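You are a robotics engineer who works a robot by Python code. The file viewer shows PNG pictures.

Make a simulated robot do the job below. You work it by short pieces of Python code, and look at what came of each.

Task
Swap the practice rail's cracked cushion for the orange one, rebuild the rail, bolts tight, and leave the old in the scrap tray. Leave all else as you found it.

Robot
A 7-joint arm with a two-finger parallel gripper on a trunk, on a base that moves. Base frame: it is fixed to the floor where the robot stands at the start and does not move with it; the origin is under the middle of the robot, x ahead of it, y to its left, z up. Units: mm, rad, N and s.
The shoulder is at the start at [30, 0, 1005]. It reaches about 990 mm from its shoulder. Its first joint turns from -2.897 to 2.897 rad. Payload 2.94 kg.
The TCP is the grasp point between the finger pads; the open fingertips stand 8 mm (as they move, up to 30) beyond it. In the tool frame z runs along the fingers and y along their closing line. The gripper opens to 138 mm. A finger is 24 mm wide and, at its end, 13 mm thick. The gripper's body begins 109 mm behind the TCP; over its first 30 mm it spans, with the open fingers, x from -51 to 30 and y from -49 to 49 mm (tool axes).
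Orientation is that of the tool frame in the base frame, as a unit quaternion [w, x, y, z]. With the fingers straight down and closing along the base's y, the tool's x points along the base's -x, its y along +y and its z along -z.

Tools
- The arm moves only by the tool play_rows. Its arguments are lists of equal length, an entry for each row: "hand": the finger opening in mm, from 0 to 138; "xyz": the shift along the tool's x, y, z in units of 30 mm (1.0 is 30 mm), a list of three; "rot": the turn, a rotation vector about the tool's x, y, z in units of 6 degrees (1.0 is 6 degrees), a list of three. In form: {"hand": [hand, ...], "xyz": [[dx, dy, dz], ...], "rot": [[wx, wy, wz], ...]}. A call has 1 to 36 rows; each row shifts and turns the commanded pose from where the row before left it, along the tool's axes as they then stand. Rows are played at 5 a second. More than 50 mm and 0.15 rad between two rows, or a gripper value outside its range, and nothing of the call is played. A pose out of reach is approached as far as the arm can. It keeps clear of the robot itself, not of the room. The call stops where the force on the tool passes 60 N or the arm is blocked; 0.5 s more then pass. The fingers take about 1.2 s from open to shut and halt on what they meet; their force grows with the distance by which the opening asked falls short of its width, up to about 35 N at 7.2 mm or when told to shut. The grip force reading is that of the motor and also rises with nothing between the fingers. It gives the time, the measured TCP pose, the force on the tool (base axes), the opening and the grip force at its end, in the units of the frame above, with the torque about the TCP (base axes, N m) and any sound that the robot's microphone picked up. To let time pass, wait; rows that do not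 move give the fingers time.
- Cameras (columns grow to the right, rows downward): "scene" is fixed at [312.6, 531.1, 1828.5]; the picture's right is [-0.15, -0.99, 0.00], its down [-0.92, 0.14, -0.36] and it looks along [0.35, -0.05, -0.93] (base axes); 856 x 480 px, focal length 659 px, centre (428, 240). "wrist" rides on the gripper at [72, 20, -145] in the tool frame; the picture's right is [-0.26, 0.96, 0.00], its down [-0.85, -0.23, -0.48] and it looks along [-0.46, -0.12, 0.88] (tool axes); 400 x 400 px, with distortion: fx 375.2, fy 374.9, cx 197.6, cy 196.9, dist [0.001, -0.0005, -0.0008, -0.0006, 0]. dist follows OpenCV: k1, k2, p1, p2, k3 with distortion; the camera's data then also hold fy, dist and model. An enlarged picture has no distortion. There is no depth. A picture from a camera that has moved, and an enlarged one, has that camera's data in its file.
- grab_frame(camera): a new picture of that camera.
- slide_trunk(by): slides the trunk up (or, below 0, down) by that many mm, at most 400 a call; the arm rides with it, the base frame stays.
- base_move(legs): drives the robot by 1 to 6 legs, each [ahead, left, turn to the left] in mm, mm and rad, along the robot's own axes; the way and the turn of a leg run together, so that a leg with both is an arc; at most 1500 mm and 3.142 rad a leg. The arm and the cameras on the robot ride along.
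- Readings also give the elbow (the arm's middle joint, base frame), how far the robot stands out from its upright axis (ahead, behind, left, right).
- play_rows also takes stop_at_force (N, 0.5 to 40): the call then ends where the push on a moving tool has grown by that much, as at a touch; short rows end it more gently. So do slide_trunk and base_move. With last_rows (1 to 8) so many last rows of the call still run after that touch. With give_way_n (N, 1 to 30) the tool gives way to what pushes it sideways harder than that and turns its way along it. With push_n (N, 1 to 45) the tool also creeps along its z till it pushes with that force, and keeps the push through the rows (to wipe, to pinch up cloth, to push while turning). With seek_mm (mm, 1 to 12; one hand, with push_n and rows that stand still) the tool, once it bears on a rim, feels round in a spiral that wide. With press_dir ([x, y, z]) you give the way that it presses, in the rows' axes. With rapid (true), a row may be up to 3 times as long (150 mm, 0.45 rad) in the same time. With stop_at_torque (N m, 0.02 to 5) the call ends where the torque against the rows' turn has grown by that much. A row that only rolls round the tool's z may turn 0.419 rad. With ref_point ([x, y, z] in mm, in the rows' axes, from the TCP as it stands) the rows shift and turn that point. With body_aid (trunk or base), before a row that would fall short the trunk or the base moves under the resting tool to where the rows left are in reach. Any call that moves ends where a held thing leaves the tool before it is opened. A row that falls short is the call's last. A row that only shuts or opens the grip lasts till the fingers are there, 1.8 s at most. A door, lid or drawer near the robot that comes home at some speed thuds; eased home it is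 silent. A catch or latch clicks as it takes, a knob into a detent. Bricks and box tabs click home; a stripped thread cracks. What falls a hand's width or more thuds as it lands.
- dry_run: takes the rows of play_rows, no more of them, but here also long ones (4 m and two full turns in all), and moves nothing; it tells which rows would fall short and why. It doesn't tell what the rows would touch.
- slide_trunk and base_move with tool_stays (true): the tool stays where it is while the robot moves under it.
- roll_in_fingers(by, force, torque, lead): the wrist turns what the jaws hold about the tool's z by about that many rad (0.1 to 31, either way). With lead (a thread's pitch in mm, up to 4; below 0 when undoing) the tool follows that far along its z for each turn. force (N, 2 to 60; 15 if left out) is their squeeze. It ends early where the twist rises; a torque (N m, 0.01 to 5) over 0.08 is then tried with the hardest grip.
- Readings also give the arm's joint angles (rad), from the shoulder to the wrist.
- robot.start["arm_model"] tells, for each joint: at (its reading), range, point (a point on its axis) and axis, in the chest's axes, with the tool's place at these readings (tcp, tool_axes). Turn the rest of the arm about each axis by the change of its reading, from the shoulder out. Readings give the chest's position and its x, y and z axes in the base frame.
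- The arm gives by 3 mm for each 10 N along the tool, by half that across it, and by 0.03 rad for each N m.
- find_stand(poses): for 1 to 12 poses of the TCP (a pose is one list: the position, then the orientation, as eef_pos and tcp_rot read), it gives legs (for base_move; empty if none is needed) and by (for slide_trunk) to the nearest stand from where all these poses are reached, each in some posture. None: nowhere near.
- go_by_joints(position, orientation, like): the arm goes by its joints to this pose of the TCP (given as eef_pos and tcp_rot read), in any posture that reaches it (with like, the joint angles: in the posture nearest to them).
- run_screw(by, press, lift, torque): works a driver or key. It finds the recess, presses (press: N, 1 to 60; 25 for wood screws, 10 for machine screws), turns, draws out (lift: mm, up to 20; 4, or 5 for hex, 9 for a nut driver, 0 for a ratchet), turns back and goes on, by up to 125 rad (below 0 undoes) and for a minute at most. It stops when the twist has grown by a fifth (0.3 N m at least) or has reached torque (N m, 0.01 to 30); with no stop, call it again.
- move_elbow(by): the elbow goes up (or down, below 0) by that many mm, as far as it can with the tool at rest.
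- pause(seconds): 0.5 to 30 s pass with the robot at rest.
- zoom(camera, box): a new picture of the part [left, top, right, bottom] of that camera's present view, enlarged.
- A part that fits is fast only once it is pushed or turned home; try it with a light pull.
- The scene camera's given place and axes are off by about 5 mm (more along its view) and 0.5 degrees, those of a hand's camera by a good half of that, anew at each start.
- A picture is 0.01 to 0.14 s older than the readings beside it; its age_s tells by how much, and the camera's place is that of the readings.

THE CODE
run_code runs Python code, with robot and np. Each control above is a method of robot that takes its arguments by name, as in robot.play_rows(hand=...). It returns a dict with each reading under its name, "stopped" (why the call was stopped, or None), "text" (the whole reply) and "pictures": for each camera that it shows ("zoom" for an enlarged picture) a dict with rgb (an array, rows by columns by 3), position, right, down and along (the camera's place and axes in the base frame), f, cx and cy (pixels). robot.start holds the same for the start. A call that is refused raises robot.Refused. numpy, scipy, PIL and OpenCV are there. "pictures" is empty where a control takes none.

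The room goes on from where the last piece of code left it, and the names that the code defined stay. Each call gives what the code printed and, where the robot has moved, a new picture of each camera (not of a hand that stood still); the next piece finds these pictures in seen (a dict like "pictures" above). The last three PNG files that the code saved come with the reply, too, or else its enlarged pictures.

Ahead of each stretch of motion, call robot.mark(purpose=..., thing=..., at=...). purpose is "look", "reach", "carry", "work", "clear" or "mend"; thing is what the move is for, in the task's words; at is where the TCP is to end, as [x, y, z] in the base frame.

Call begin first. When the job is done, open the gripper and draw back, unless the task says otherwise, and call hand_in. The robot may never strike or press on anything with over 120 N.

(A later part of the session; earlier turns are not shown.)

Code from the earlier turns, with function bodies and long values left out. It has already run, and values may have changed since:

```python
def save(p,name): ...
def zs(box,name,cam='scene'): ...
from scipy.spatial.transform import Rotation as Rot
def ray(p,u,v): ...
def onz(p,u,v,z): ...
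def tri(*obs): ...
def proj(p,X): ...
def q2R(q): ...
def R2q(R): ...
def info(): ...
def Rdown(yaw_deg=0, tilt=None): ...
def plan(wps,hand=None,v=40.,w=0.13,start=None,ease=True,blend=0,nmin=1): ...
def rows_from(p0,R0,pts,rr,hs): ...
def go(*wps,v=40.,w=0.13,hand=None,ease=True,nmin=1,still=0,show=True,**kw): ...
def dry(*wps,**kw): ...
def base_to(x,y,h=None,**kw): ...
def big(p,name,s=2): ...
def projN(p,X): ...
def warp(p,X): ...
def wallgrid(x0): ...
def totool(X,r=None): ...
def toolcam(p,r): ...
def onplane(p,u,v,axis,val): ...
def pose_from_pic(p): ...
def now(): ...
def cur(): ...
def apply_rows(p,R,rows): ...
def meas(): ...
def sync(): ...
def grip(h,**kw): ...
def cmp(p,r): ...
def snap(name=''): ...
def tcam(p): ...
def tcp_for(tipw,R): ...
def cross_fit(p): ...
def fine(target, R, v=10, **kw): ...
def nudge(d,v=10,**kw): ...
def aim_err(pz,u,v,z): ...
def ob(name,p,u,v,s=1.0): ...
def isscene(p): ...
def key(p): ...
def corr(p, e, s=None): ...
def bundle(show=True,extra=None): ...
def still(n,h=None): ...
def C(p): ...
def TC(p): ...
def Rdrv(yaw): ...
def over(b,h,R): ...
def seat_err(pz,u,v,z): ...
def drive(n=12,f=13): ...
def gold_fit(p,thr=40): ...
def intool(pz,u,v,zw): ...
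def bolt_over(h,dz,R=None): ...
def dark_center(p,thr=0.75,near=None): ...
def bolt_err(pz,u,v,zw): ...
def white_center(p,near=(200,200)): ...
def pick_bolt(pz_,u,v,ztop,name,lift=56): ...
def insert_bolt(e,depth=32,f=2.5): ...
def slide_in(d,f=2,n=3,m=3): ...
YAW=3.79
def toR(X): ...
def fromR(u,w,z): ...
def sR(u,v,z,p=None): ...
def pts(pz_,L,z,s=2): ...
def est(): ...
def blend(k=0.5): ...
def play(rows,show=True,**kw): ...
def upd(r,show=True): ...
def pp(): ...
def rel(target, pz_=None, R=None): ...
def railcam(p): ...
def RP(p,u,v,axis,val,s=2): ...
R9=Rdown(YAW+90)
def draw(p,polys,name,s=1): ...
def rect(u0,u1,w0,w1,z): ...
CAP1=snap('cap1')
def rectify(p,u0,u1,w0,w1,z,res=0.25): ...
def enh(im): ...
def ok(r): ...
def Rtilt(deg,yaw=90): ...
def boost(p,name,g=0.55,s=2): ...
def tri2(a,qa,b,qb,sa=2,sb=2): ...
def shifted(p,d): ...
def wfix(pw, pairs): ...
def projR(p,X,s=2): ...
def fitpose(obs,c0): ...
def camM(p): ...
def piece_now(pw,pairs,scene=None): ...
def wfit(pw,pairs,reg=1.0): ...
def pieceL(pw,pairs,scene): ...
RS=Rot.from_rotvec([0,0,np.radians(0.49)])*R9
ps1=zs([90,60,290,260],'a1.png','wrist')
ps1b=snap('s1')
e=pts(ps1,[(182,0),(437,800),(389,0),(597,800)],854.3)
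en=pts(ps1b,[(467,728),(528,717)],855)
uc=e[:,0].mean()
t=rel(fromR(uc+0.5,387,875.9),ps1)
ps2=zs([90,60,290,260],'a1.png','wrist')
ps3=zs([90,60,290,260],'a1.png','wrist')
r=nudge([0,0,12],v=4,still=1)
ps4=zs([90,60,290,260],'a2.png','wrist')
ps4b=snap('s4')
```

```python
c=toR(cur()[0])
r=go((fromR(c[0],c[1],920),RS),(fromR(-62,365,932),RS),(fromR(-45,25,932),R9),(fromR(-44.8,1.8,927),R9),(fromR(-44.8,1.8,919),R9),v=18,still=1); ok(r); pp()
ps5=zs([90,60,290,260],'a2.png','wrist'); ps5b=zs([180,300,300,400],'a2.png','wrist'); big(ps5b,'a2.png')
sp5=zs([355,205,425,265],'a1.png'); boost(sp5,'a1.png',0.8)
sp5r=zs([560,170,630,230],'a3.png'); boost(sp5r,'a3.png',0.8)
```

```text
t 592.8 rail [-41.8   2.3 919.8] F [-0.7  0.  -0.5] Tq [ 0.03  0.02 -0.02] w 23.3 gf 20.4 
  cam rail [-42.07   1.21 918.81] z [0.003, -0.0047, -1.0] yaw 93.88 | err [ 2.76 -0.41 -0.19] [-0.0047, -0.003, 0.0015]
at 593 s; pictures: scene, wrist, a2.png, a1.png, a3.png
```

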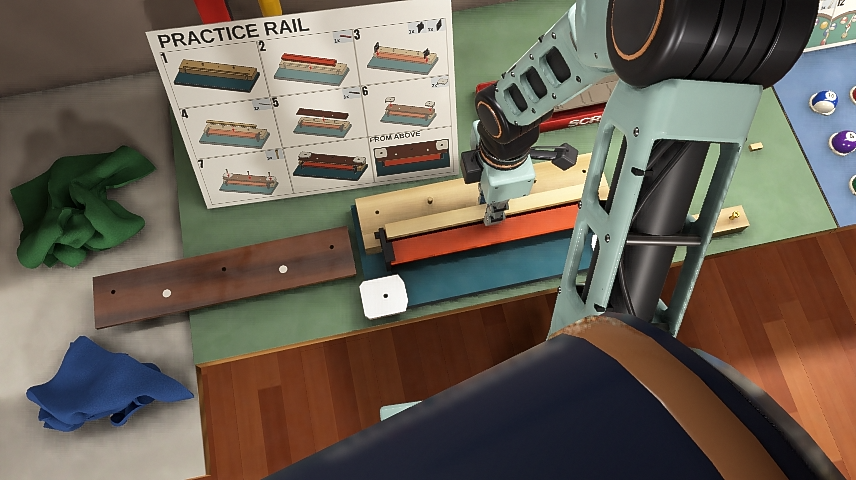

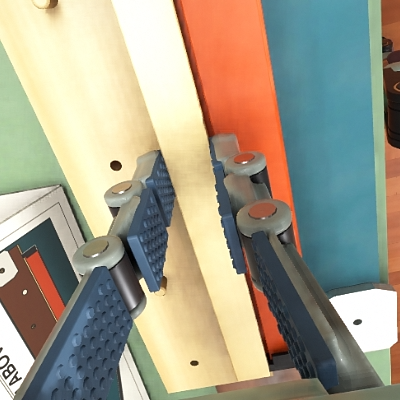

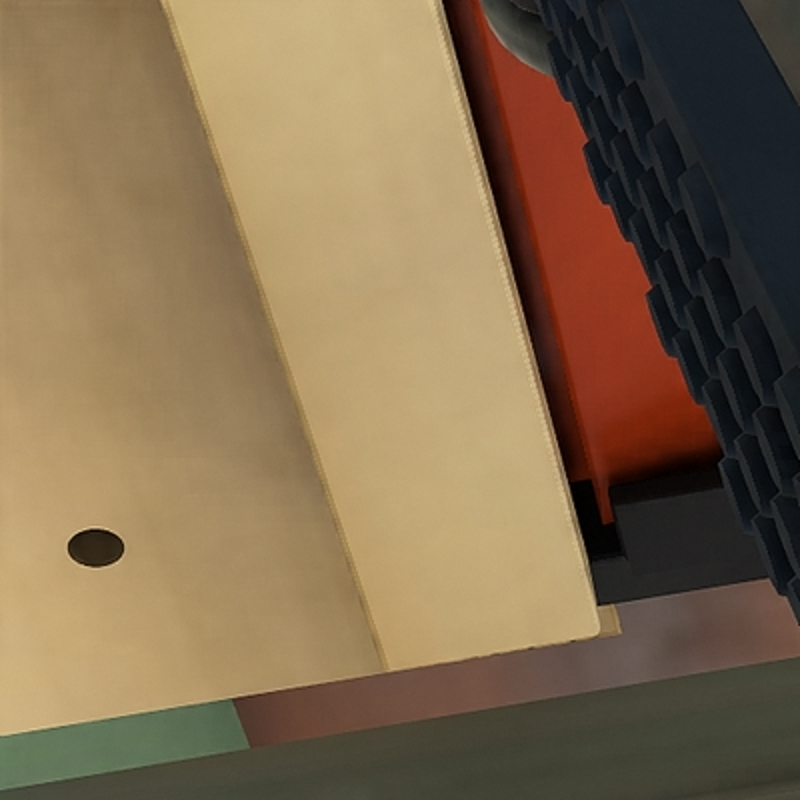

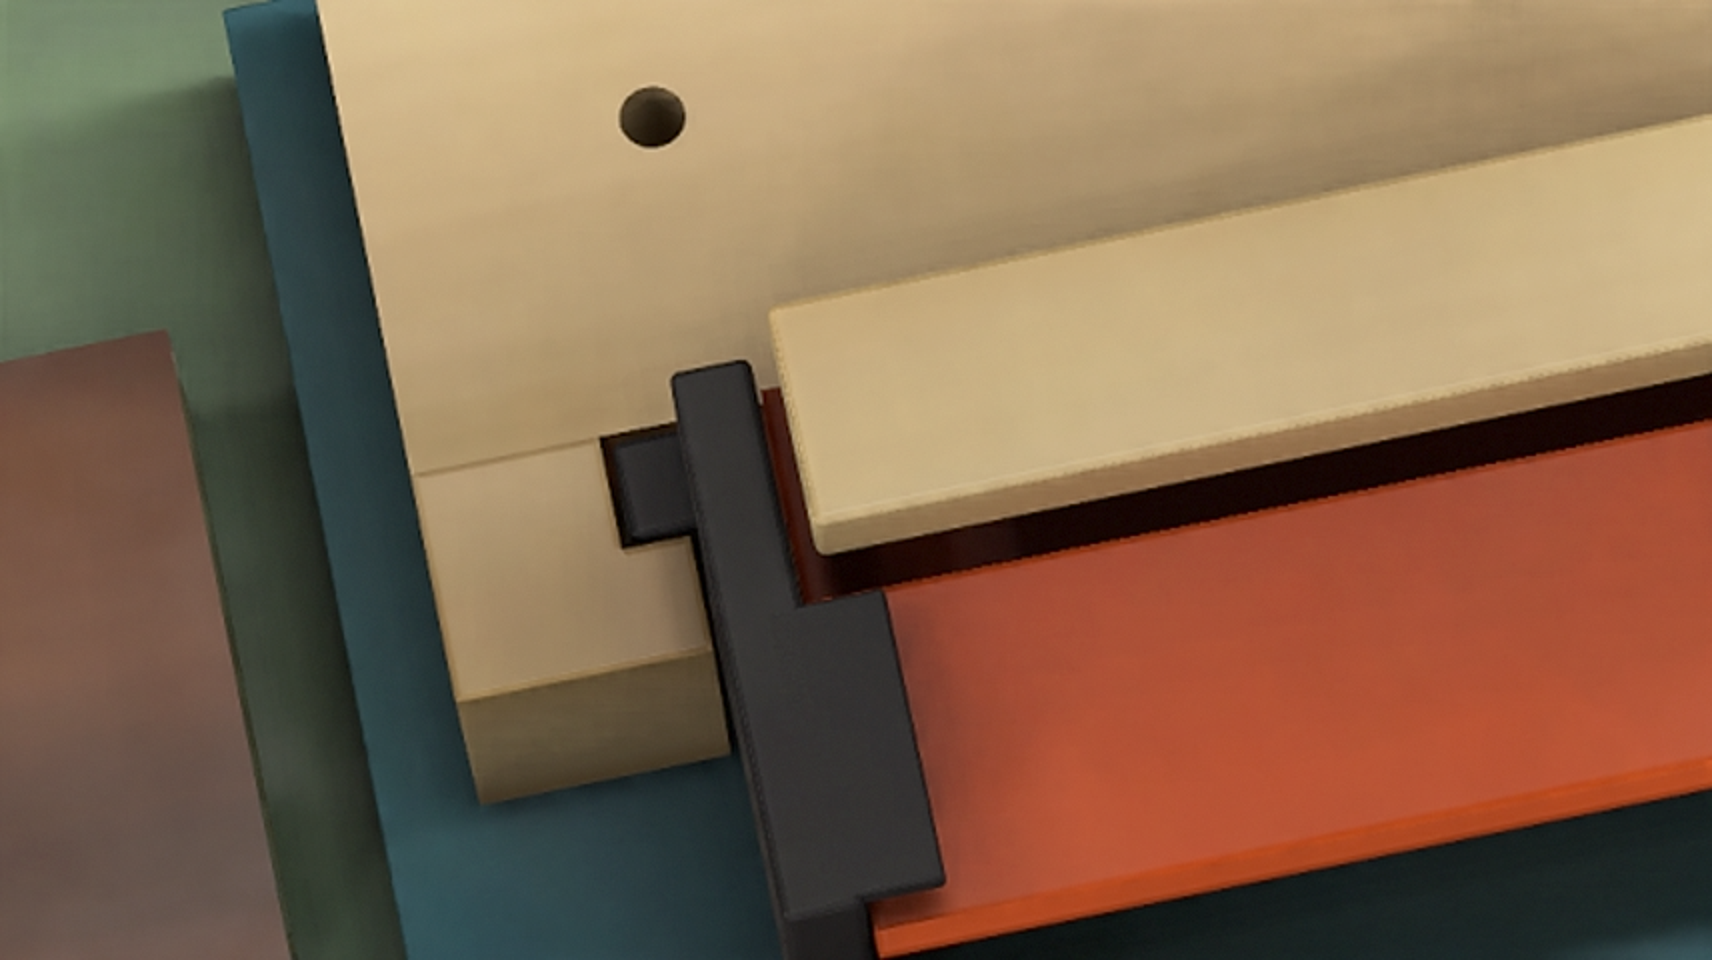

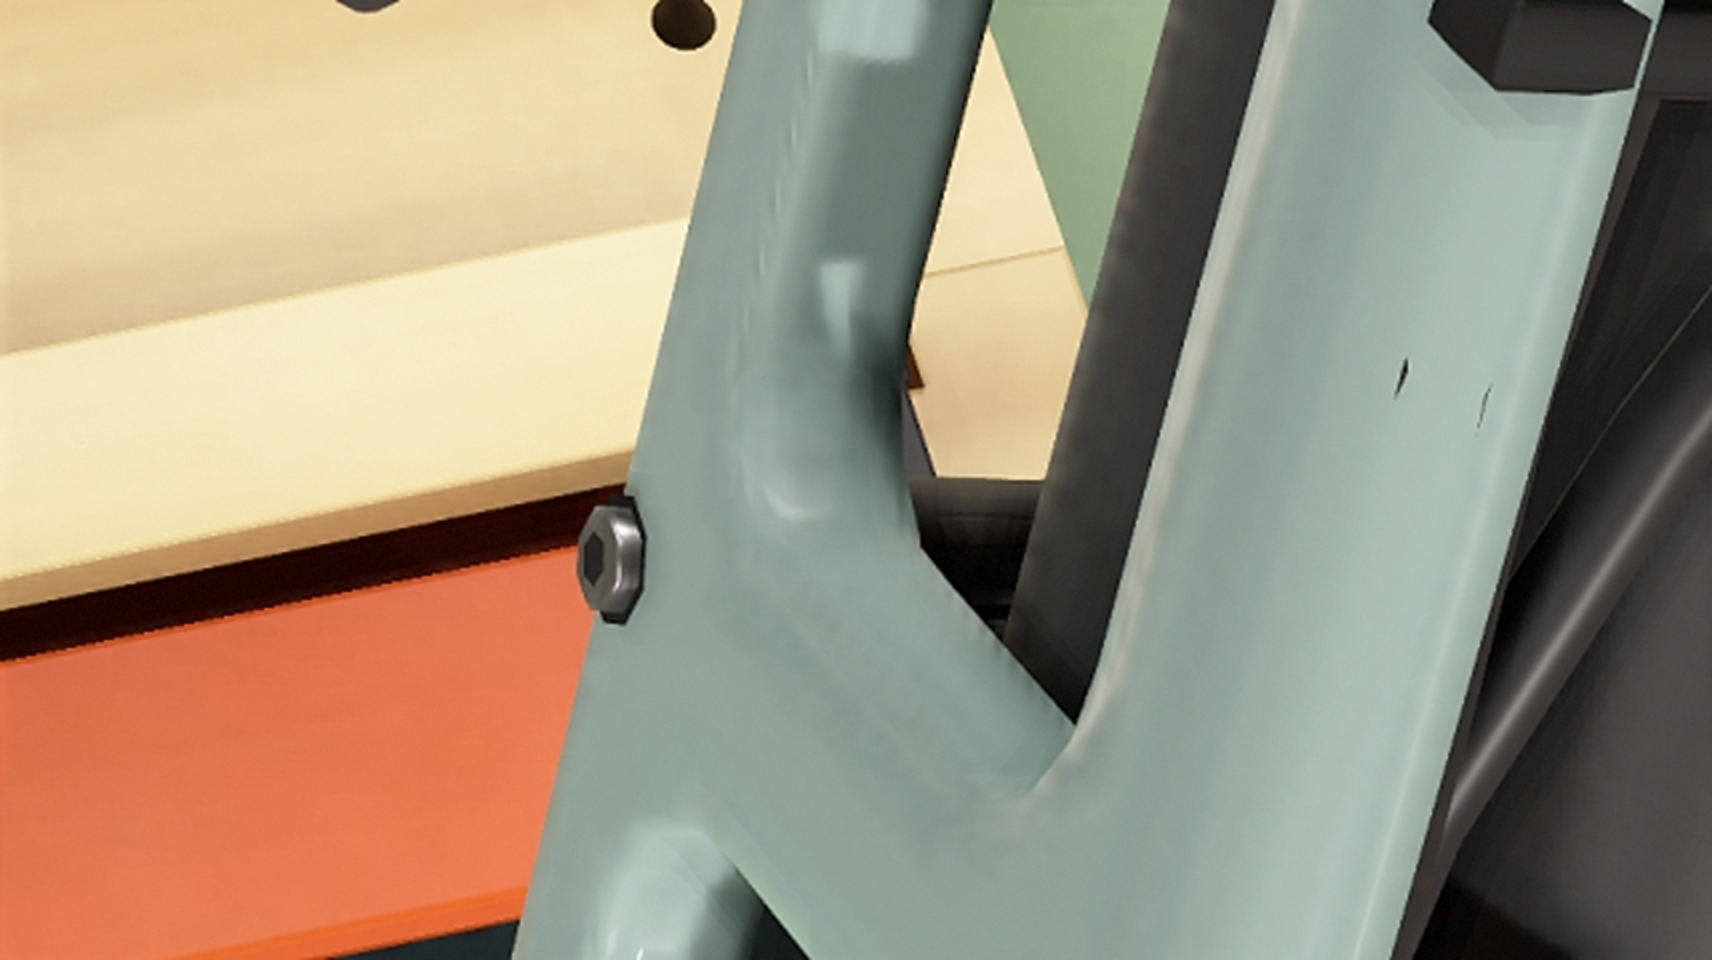

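```python
ws=wfit(ps5b,[((96,548),(0.0,169.7,871))]) if False else ps5b
print('hole L scene',RP(sp5,652,117,'z',871),' wrist',pts(ps5b,[(96,548)],871))
print('tri rear corner',tri2(sp5,(768,311),ps5b,(385,672)),'front corner',tri2(sp5,(812,518),ps5b,(601,635)))
zt=898.0
print('L rear/front top',RP(sp5,768,311,'z',zt),RP(sp5,812,518,'z',zt),'front bottom',RP(sp5,819,557,'z',zt-9.4))
print('R rear top',RP(sp5r,0,354,'z',zt),RP(sp5r,690,217,'z',zt),'front bottom',RP(sp5r,0,611,'z',zt-9.4),RP(sp5r,625,484,'z',zt-9.4))
print('step',RP(sp5,885,589,'z',882.5),RP(sp5,1711,418,'z',882.5),RP(sp5r,0,662,'z',882.5),RP(sp5r,577,545,'z',882.5))
print('end piece inner',RP(sp5,750,360,'z',885.9),RP(sp5,804,606,'z',885.9),'cushion rear',RP(sp5,762,391,'z',877.5))
```

```text
hole L scene [  0.1 170.2 871. ]  wrist [[  0.86 169.68 871.  ]]
tri rear corner (array([-32.36, 163.62, 896.39]), np.float64(0.96)) front corner (array([-54.44, 163.53, 896.44]), np.float64(0.05))
L rear/front top [-33.53 163.6  898.  ] [-55.07 163.56 898.  ] front bottom [-55.49 163.45 888.6 ]
R rear top [-31.7  -84.77 898.  ] [ -31.7  -154.67  898.  ] front bottom [-54.26 -80.04 888.6 ] [ -54.1 -143.4  888.6]
step [-57.71 157.76 882.5 ] [-57.21  76.63 882.5 ] [-57.15 -80.28 882.5 ] [ -57.05 -139.02  882.5 ]
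end piece inner [-33.22 165.97 885.9 ] [-59.06 165.74 885.9 ] cushion rear [-33.25 165.28 877.5 ]
at 593 s; pictures: none, as the robot has not moved
```

```python
c=toR(cur()[0])
r=go((fromR(c[0]-1.0,c[1]+0.2,c[2]-2),R9),(fromR(c[0]-1.0,c[1]+0.2,910.5),R9),v=1.6,ease=False,stop_at_force=3); ok(r); pp()
ps6=zs([180,300,300,400],'a2.png','wrist'); big(ps6,'a2.png')
sp6=zs([355,205,425,265],'a1.png'); boost(sp6,'a1.png',0.8)
sp6r=zs([470,180,590,250],'a3.png'); boost(sp6r,'a3.png',0.8)
```

```text
t 594.4 rail [-44.9  -0.4 909.9] F [ 0.2 -0.2 -1.6] Tq [ 0.04  0.02 -0.05] w 23.3 gf 20.4 
  cam rail [-45.66  -0.23 909.99] z [0.0016, -0.0046, -1.0] yaw 93.94 | err [ 0.29 -2.22 -0.51] [-0.0046, -0.0016, 0.0025]
at 594 s; pictures: scene, wrist, a2.png, a1.png, a3.png
```

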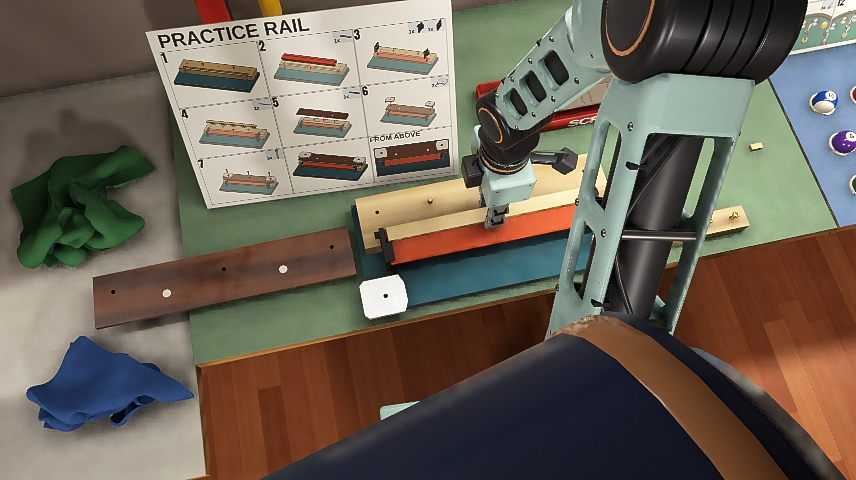

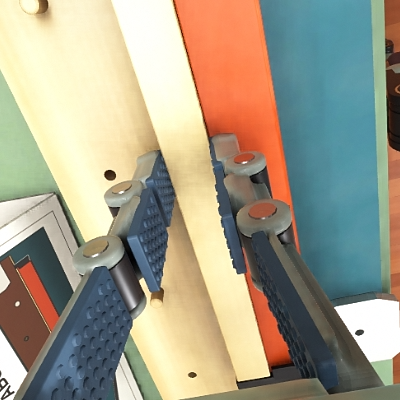

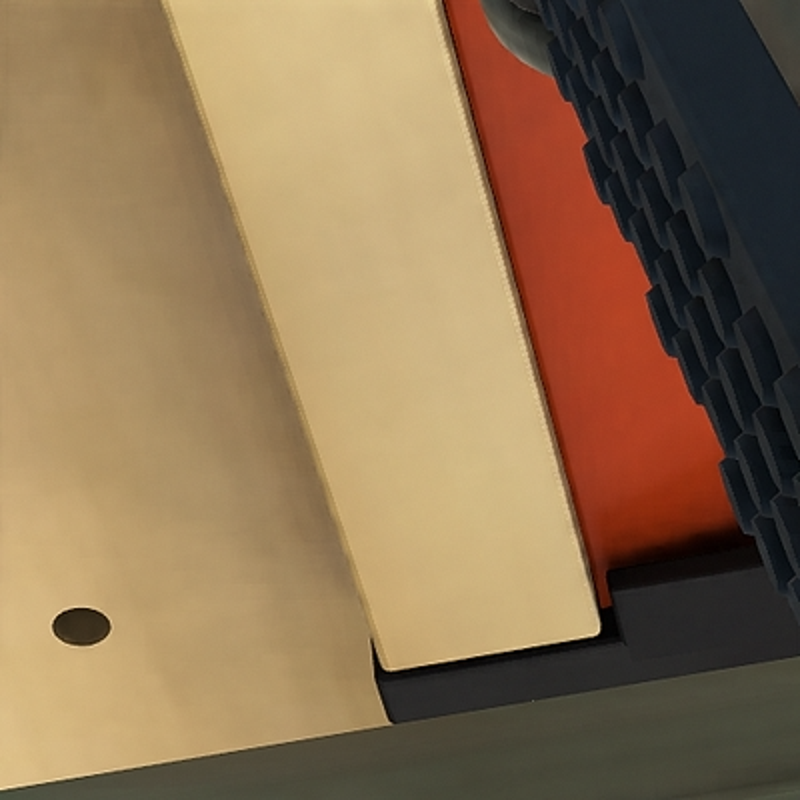

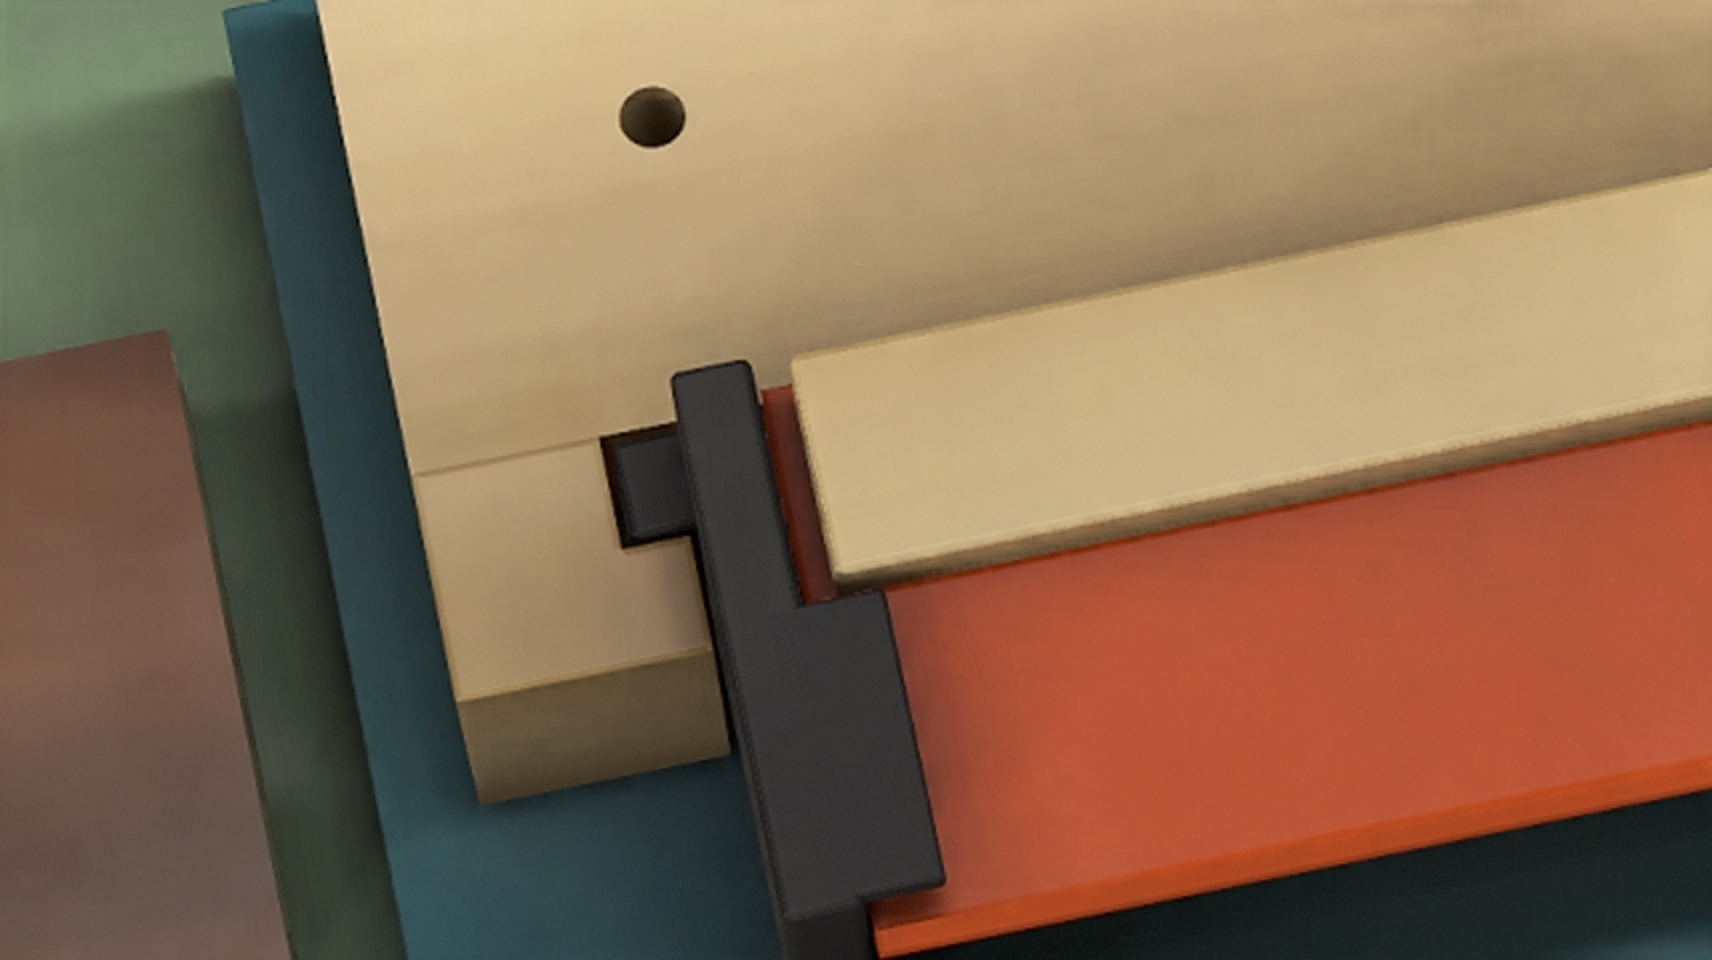

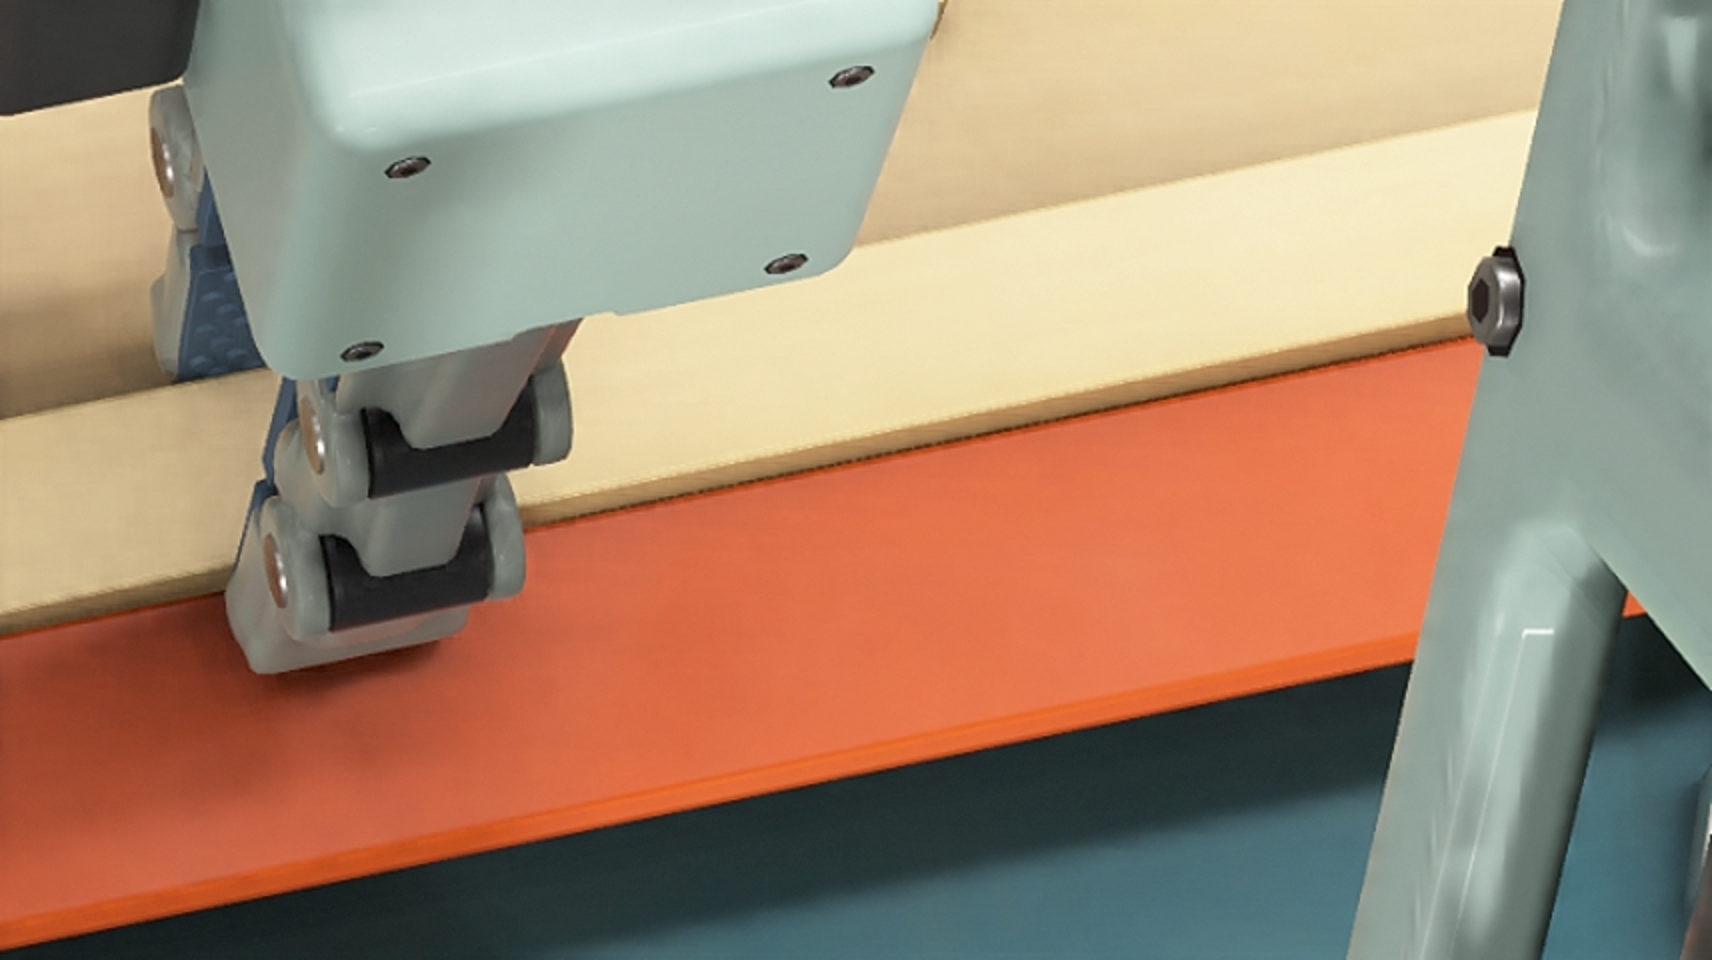

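```python
print(RP(sp6,790,357,'z',888.3),RP(sp6,833,571,'z',888.3))
c=toR(cur()[0])
r=go((fromR(c[0],c[1]+1.0,c[2]),R9),v=1.0,ease=False,still=1); ok(r); pp()
sp7=zs([355,205,425,265],'a1.png'); boost(sp7,'a1.png',0.8)
```

```text
[-34.69 162.22 888.3 ] [-57.05 162.41 888.3 ]
t 594.9 rail [-44.4   0.9 910.7] F [-0.2 -0.2  0. ] Tq [-0.01  0.01  0.  ] w 23.3 gf 20.2 
  cam rail [-44.44   1.41 910.54] z [0.001, -0.0065, -1.0] yaw 93.95 | err [ 1.46 -1.49  0.04] [-0.0065, -0.001, 0.0028]
at 595 s; pictures: scene, wrist, a1.png
```

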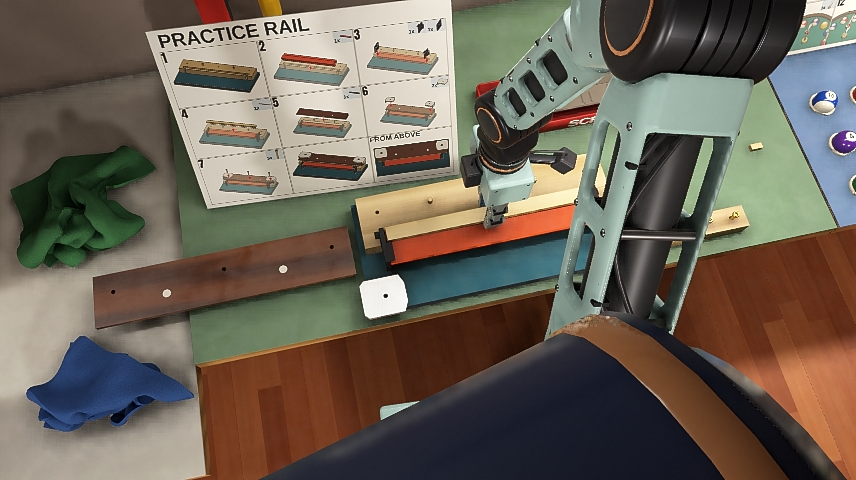

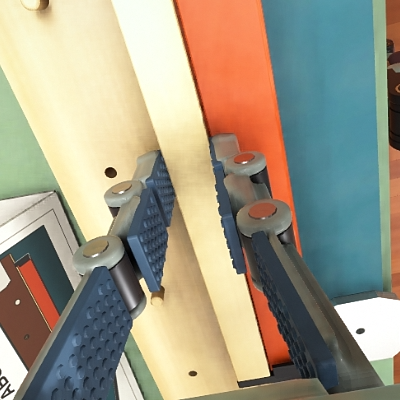

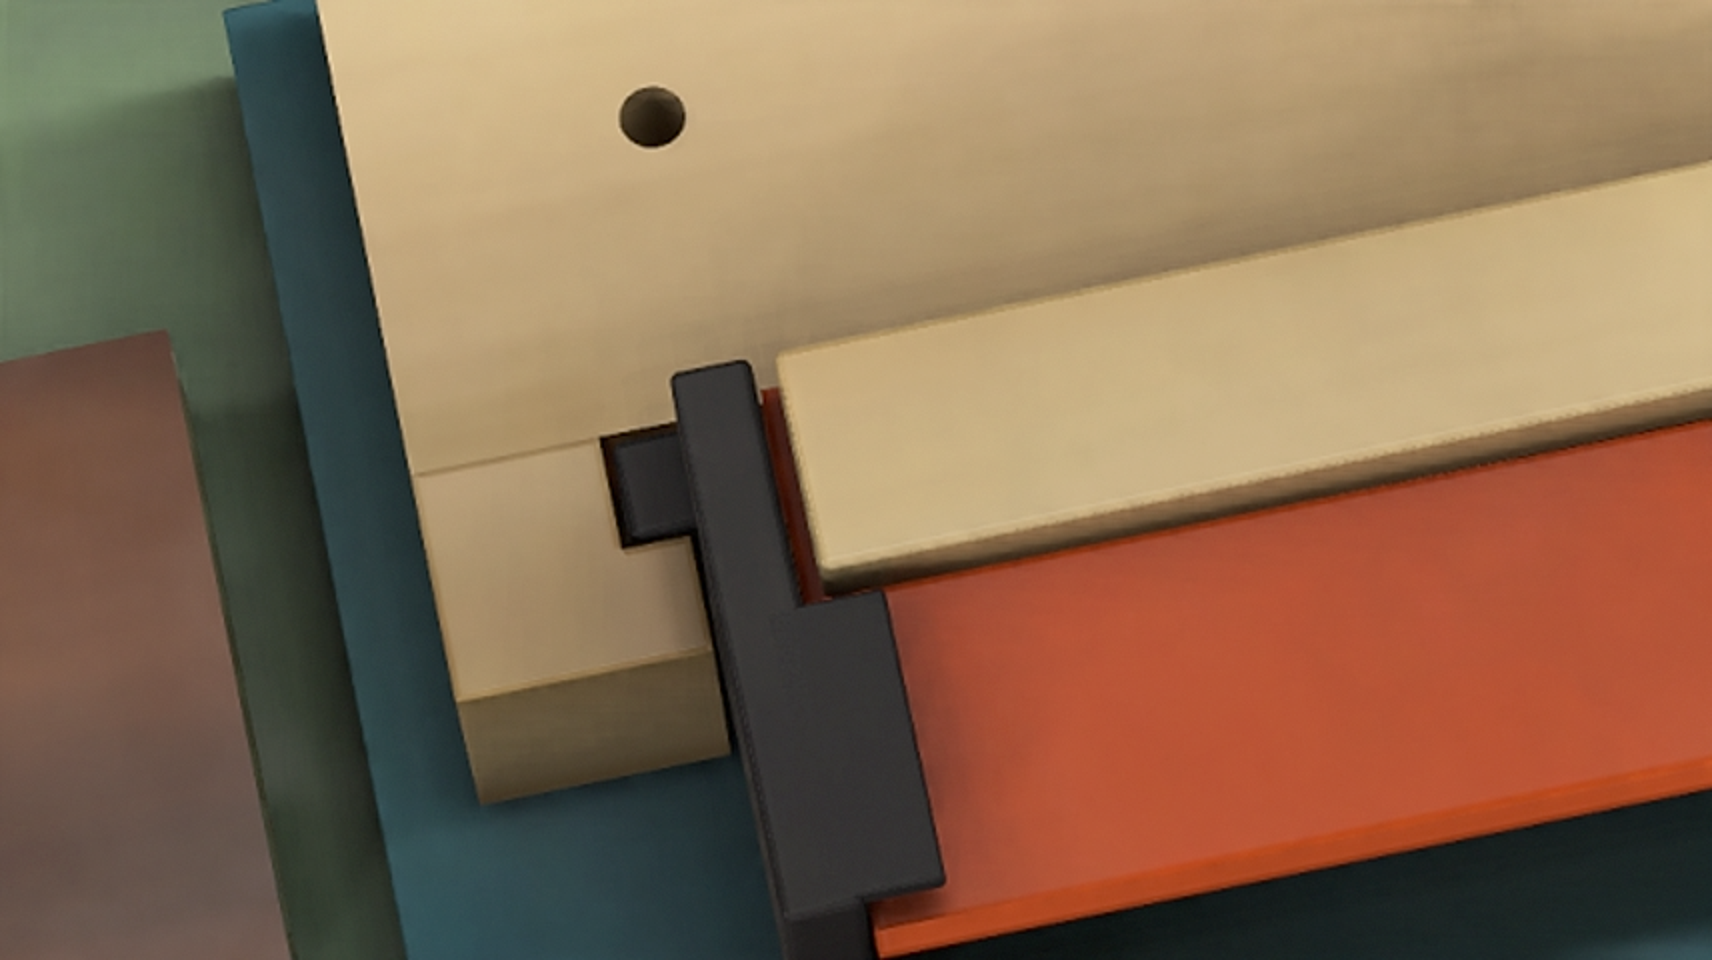

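```python
robot.mark(purpose='clear',thing='wooden strip',at=fromR(-45,2,930).tolist())
r=play(dict(hand=[22,26,30,33],xyz=[[0,0,0]]*4,rot=[[0,0,0]]*4)); ok(r)
c=toR(cur()[0])
r=go((fromR(c[0],c[1],c[2]+20),R9,40),v=9); ok(r); pp()
sp8=zs([355,205,425,265],'a1.png'); boost(sp8,'a1.png',0.8)
ps8=snap('s8'); big(ps8,'a2.png'); big(CAP1,'a3.png'); print(toR(pose_from_pic(CAP1)[0]))
```

```text
t 596.3 rail [-44.5   0.9 910.7] F [-0.1 -0.1 -0.3] Tq [0.01 0.   0.  ] w 32.9 gf 0.2 mean force: [-0.06, -0.02, -0.06]
t 597.9 rail [-46.2   0.8 931.1] F [-0.1 -0.6 -0.2] Tq [0.   0.02 0.06] w 40.1 gf 0.0 
  cam rail [-43.57   0.52 931.9 ] z [0.0026, -0.0061, -1.0] yaw 93.55 | err [ 2.39 -2.33  1.4 ] [-0.006, -0.0026, -0.0041]
[-42.4  420.92 863.58]
at 598 s; pictures: scene, wrist, a1.png, a2.png, a3.png
```

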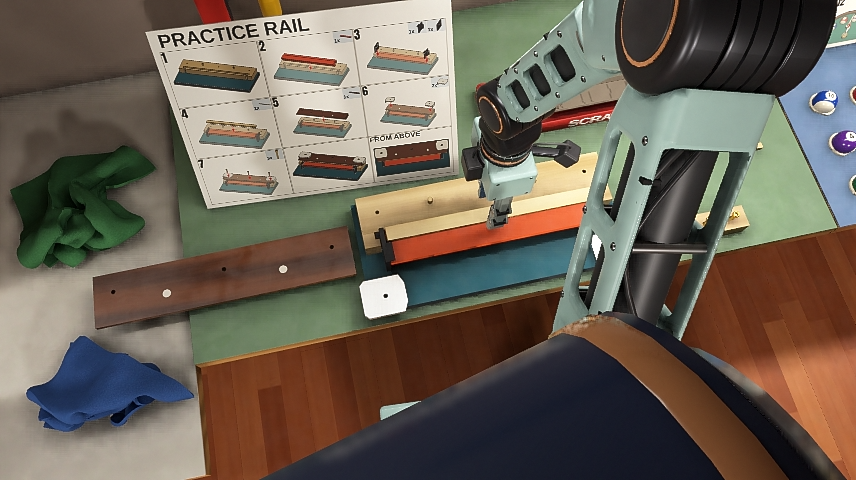

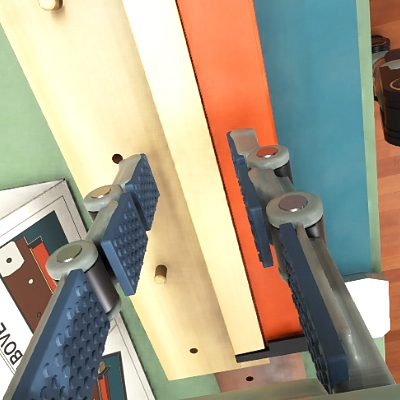

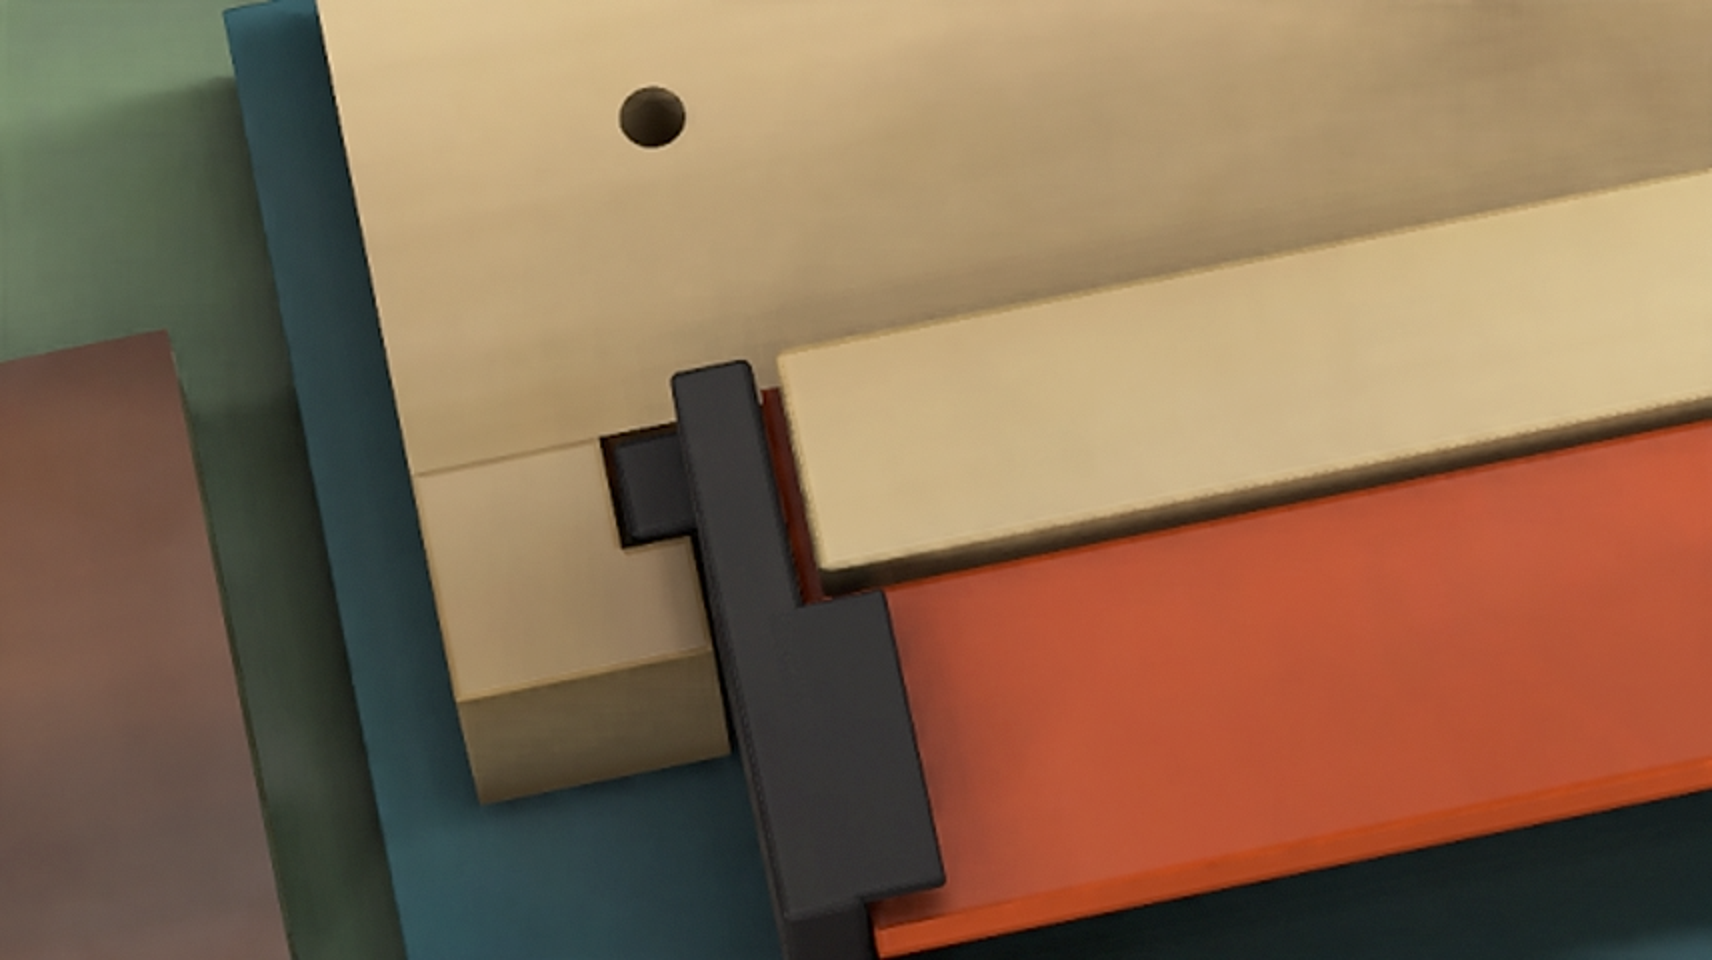

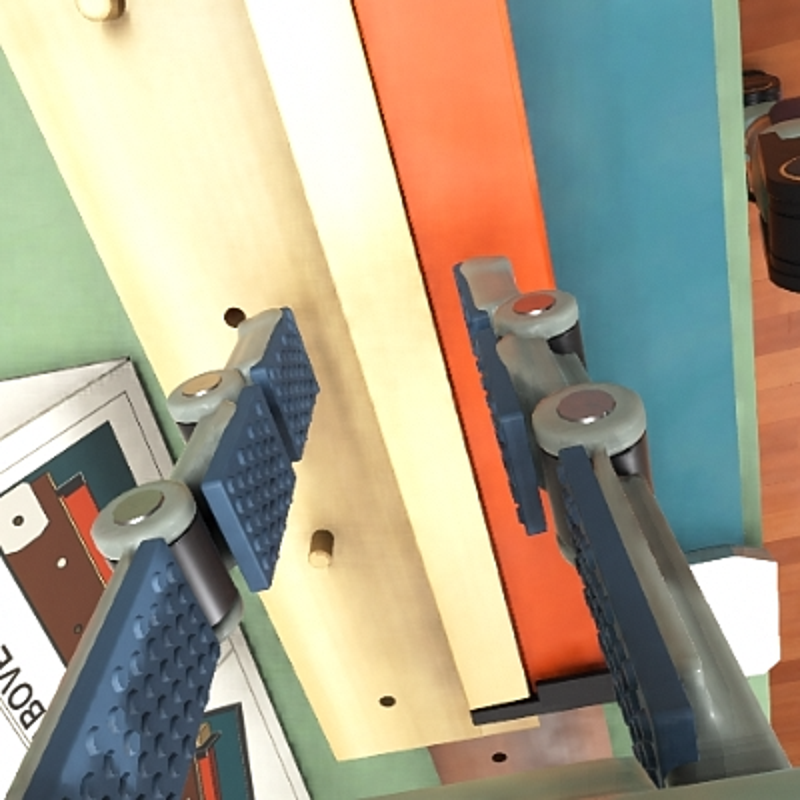

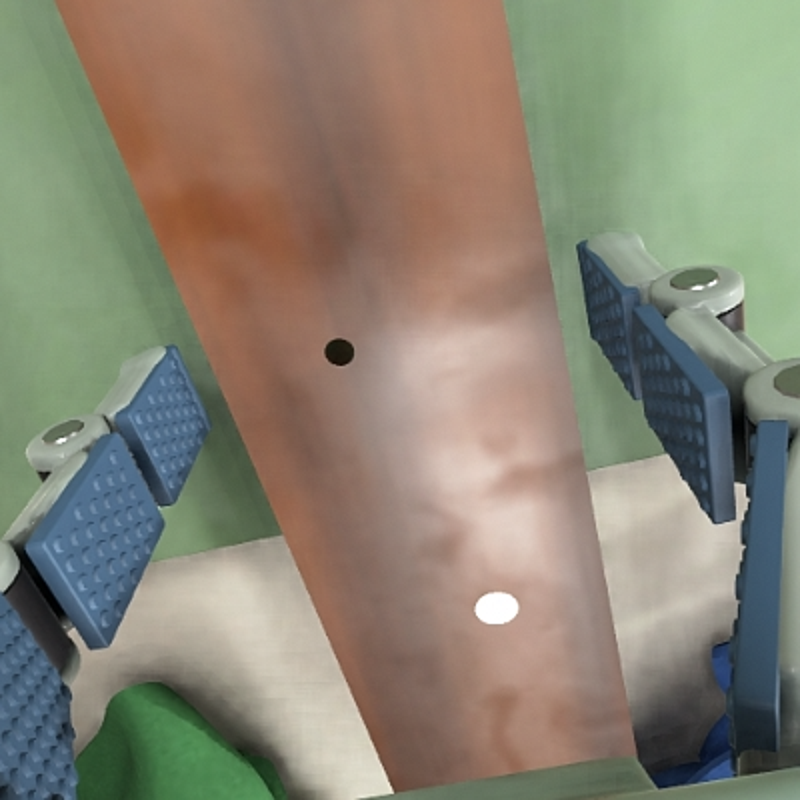

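```python
RC=Rot.from_rotvec([0,0,np.radians(0.33)])*R9
robot.mark(purpose='reach',thing='brown cap',at=fromR(-43,421.8,864).tolist())
r=go((fromR(-45,30,936),R9,50),(fromR(-43.5,300,925),RC,96),(fromR(-43.5,421.8,900),RC,97),(fromR(-43.5,421.8,880),RC,97),v=38,still=1); ok(r); pp()
pc1=snap('c1'); big(pc1,'a2.png')
sc1=zs([560,170,630,230],'a1.png'); boost(sc1,'a1.png',0.8)
```

```text
t 601.5 rail [-40.9 420.7 882.5] F [-0.4 -0.8  0.6] Tq [0.01 0.01 0.02] w 96.8 gf 0.0 
  cam rail [-40.62 421.23 882.07] z [-0.0049, -0.0007, -1.0] yaw 93.62 | err [ 2.91 -0.38  2.07] [-0.0008, 0.0049, -0.0087]
at 602 s; pictures: scene, wrist, a2.png, a1.png
```

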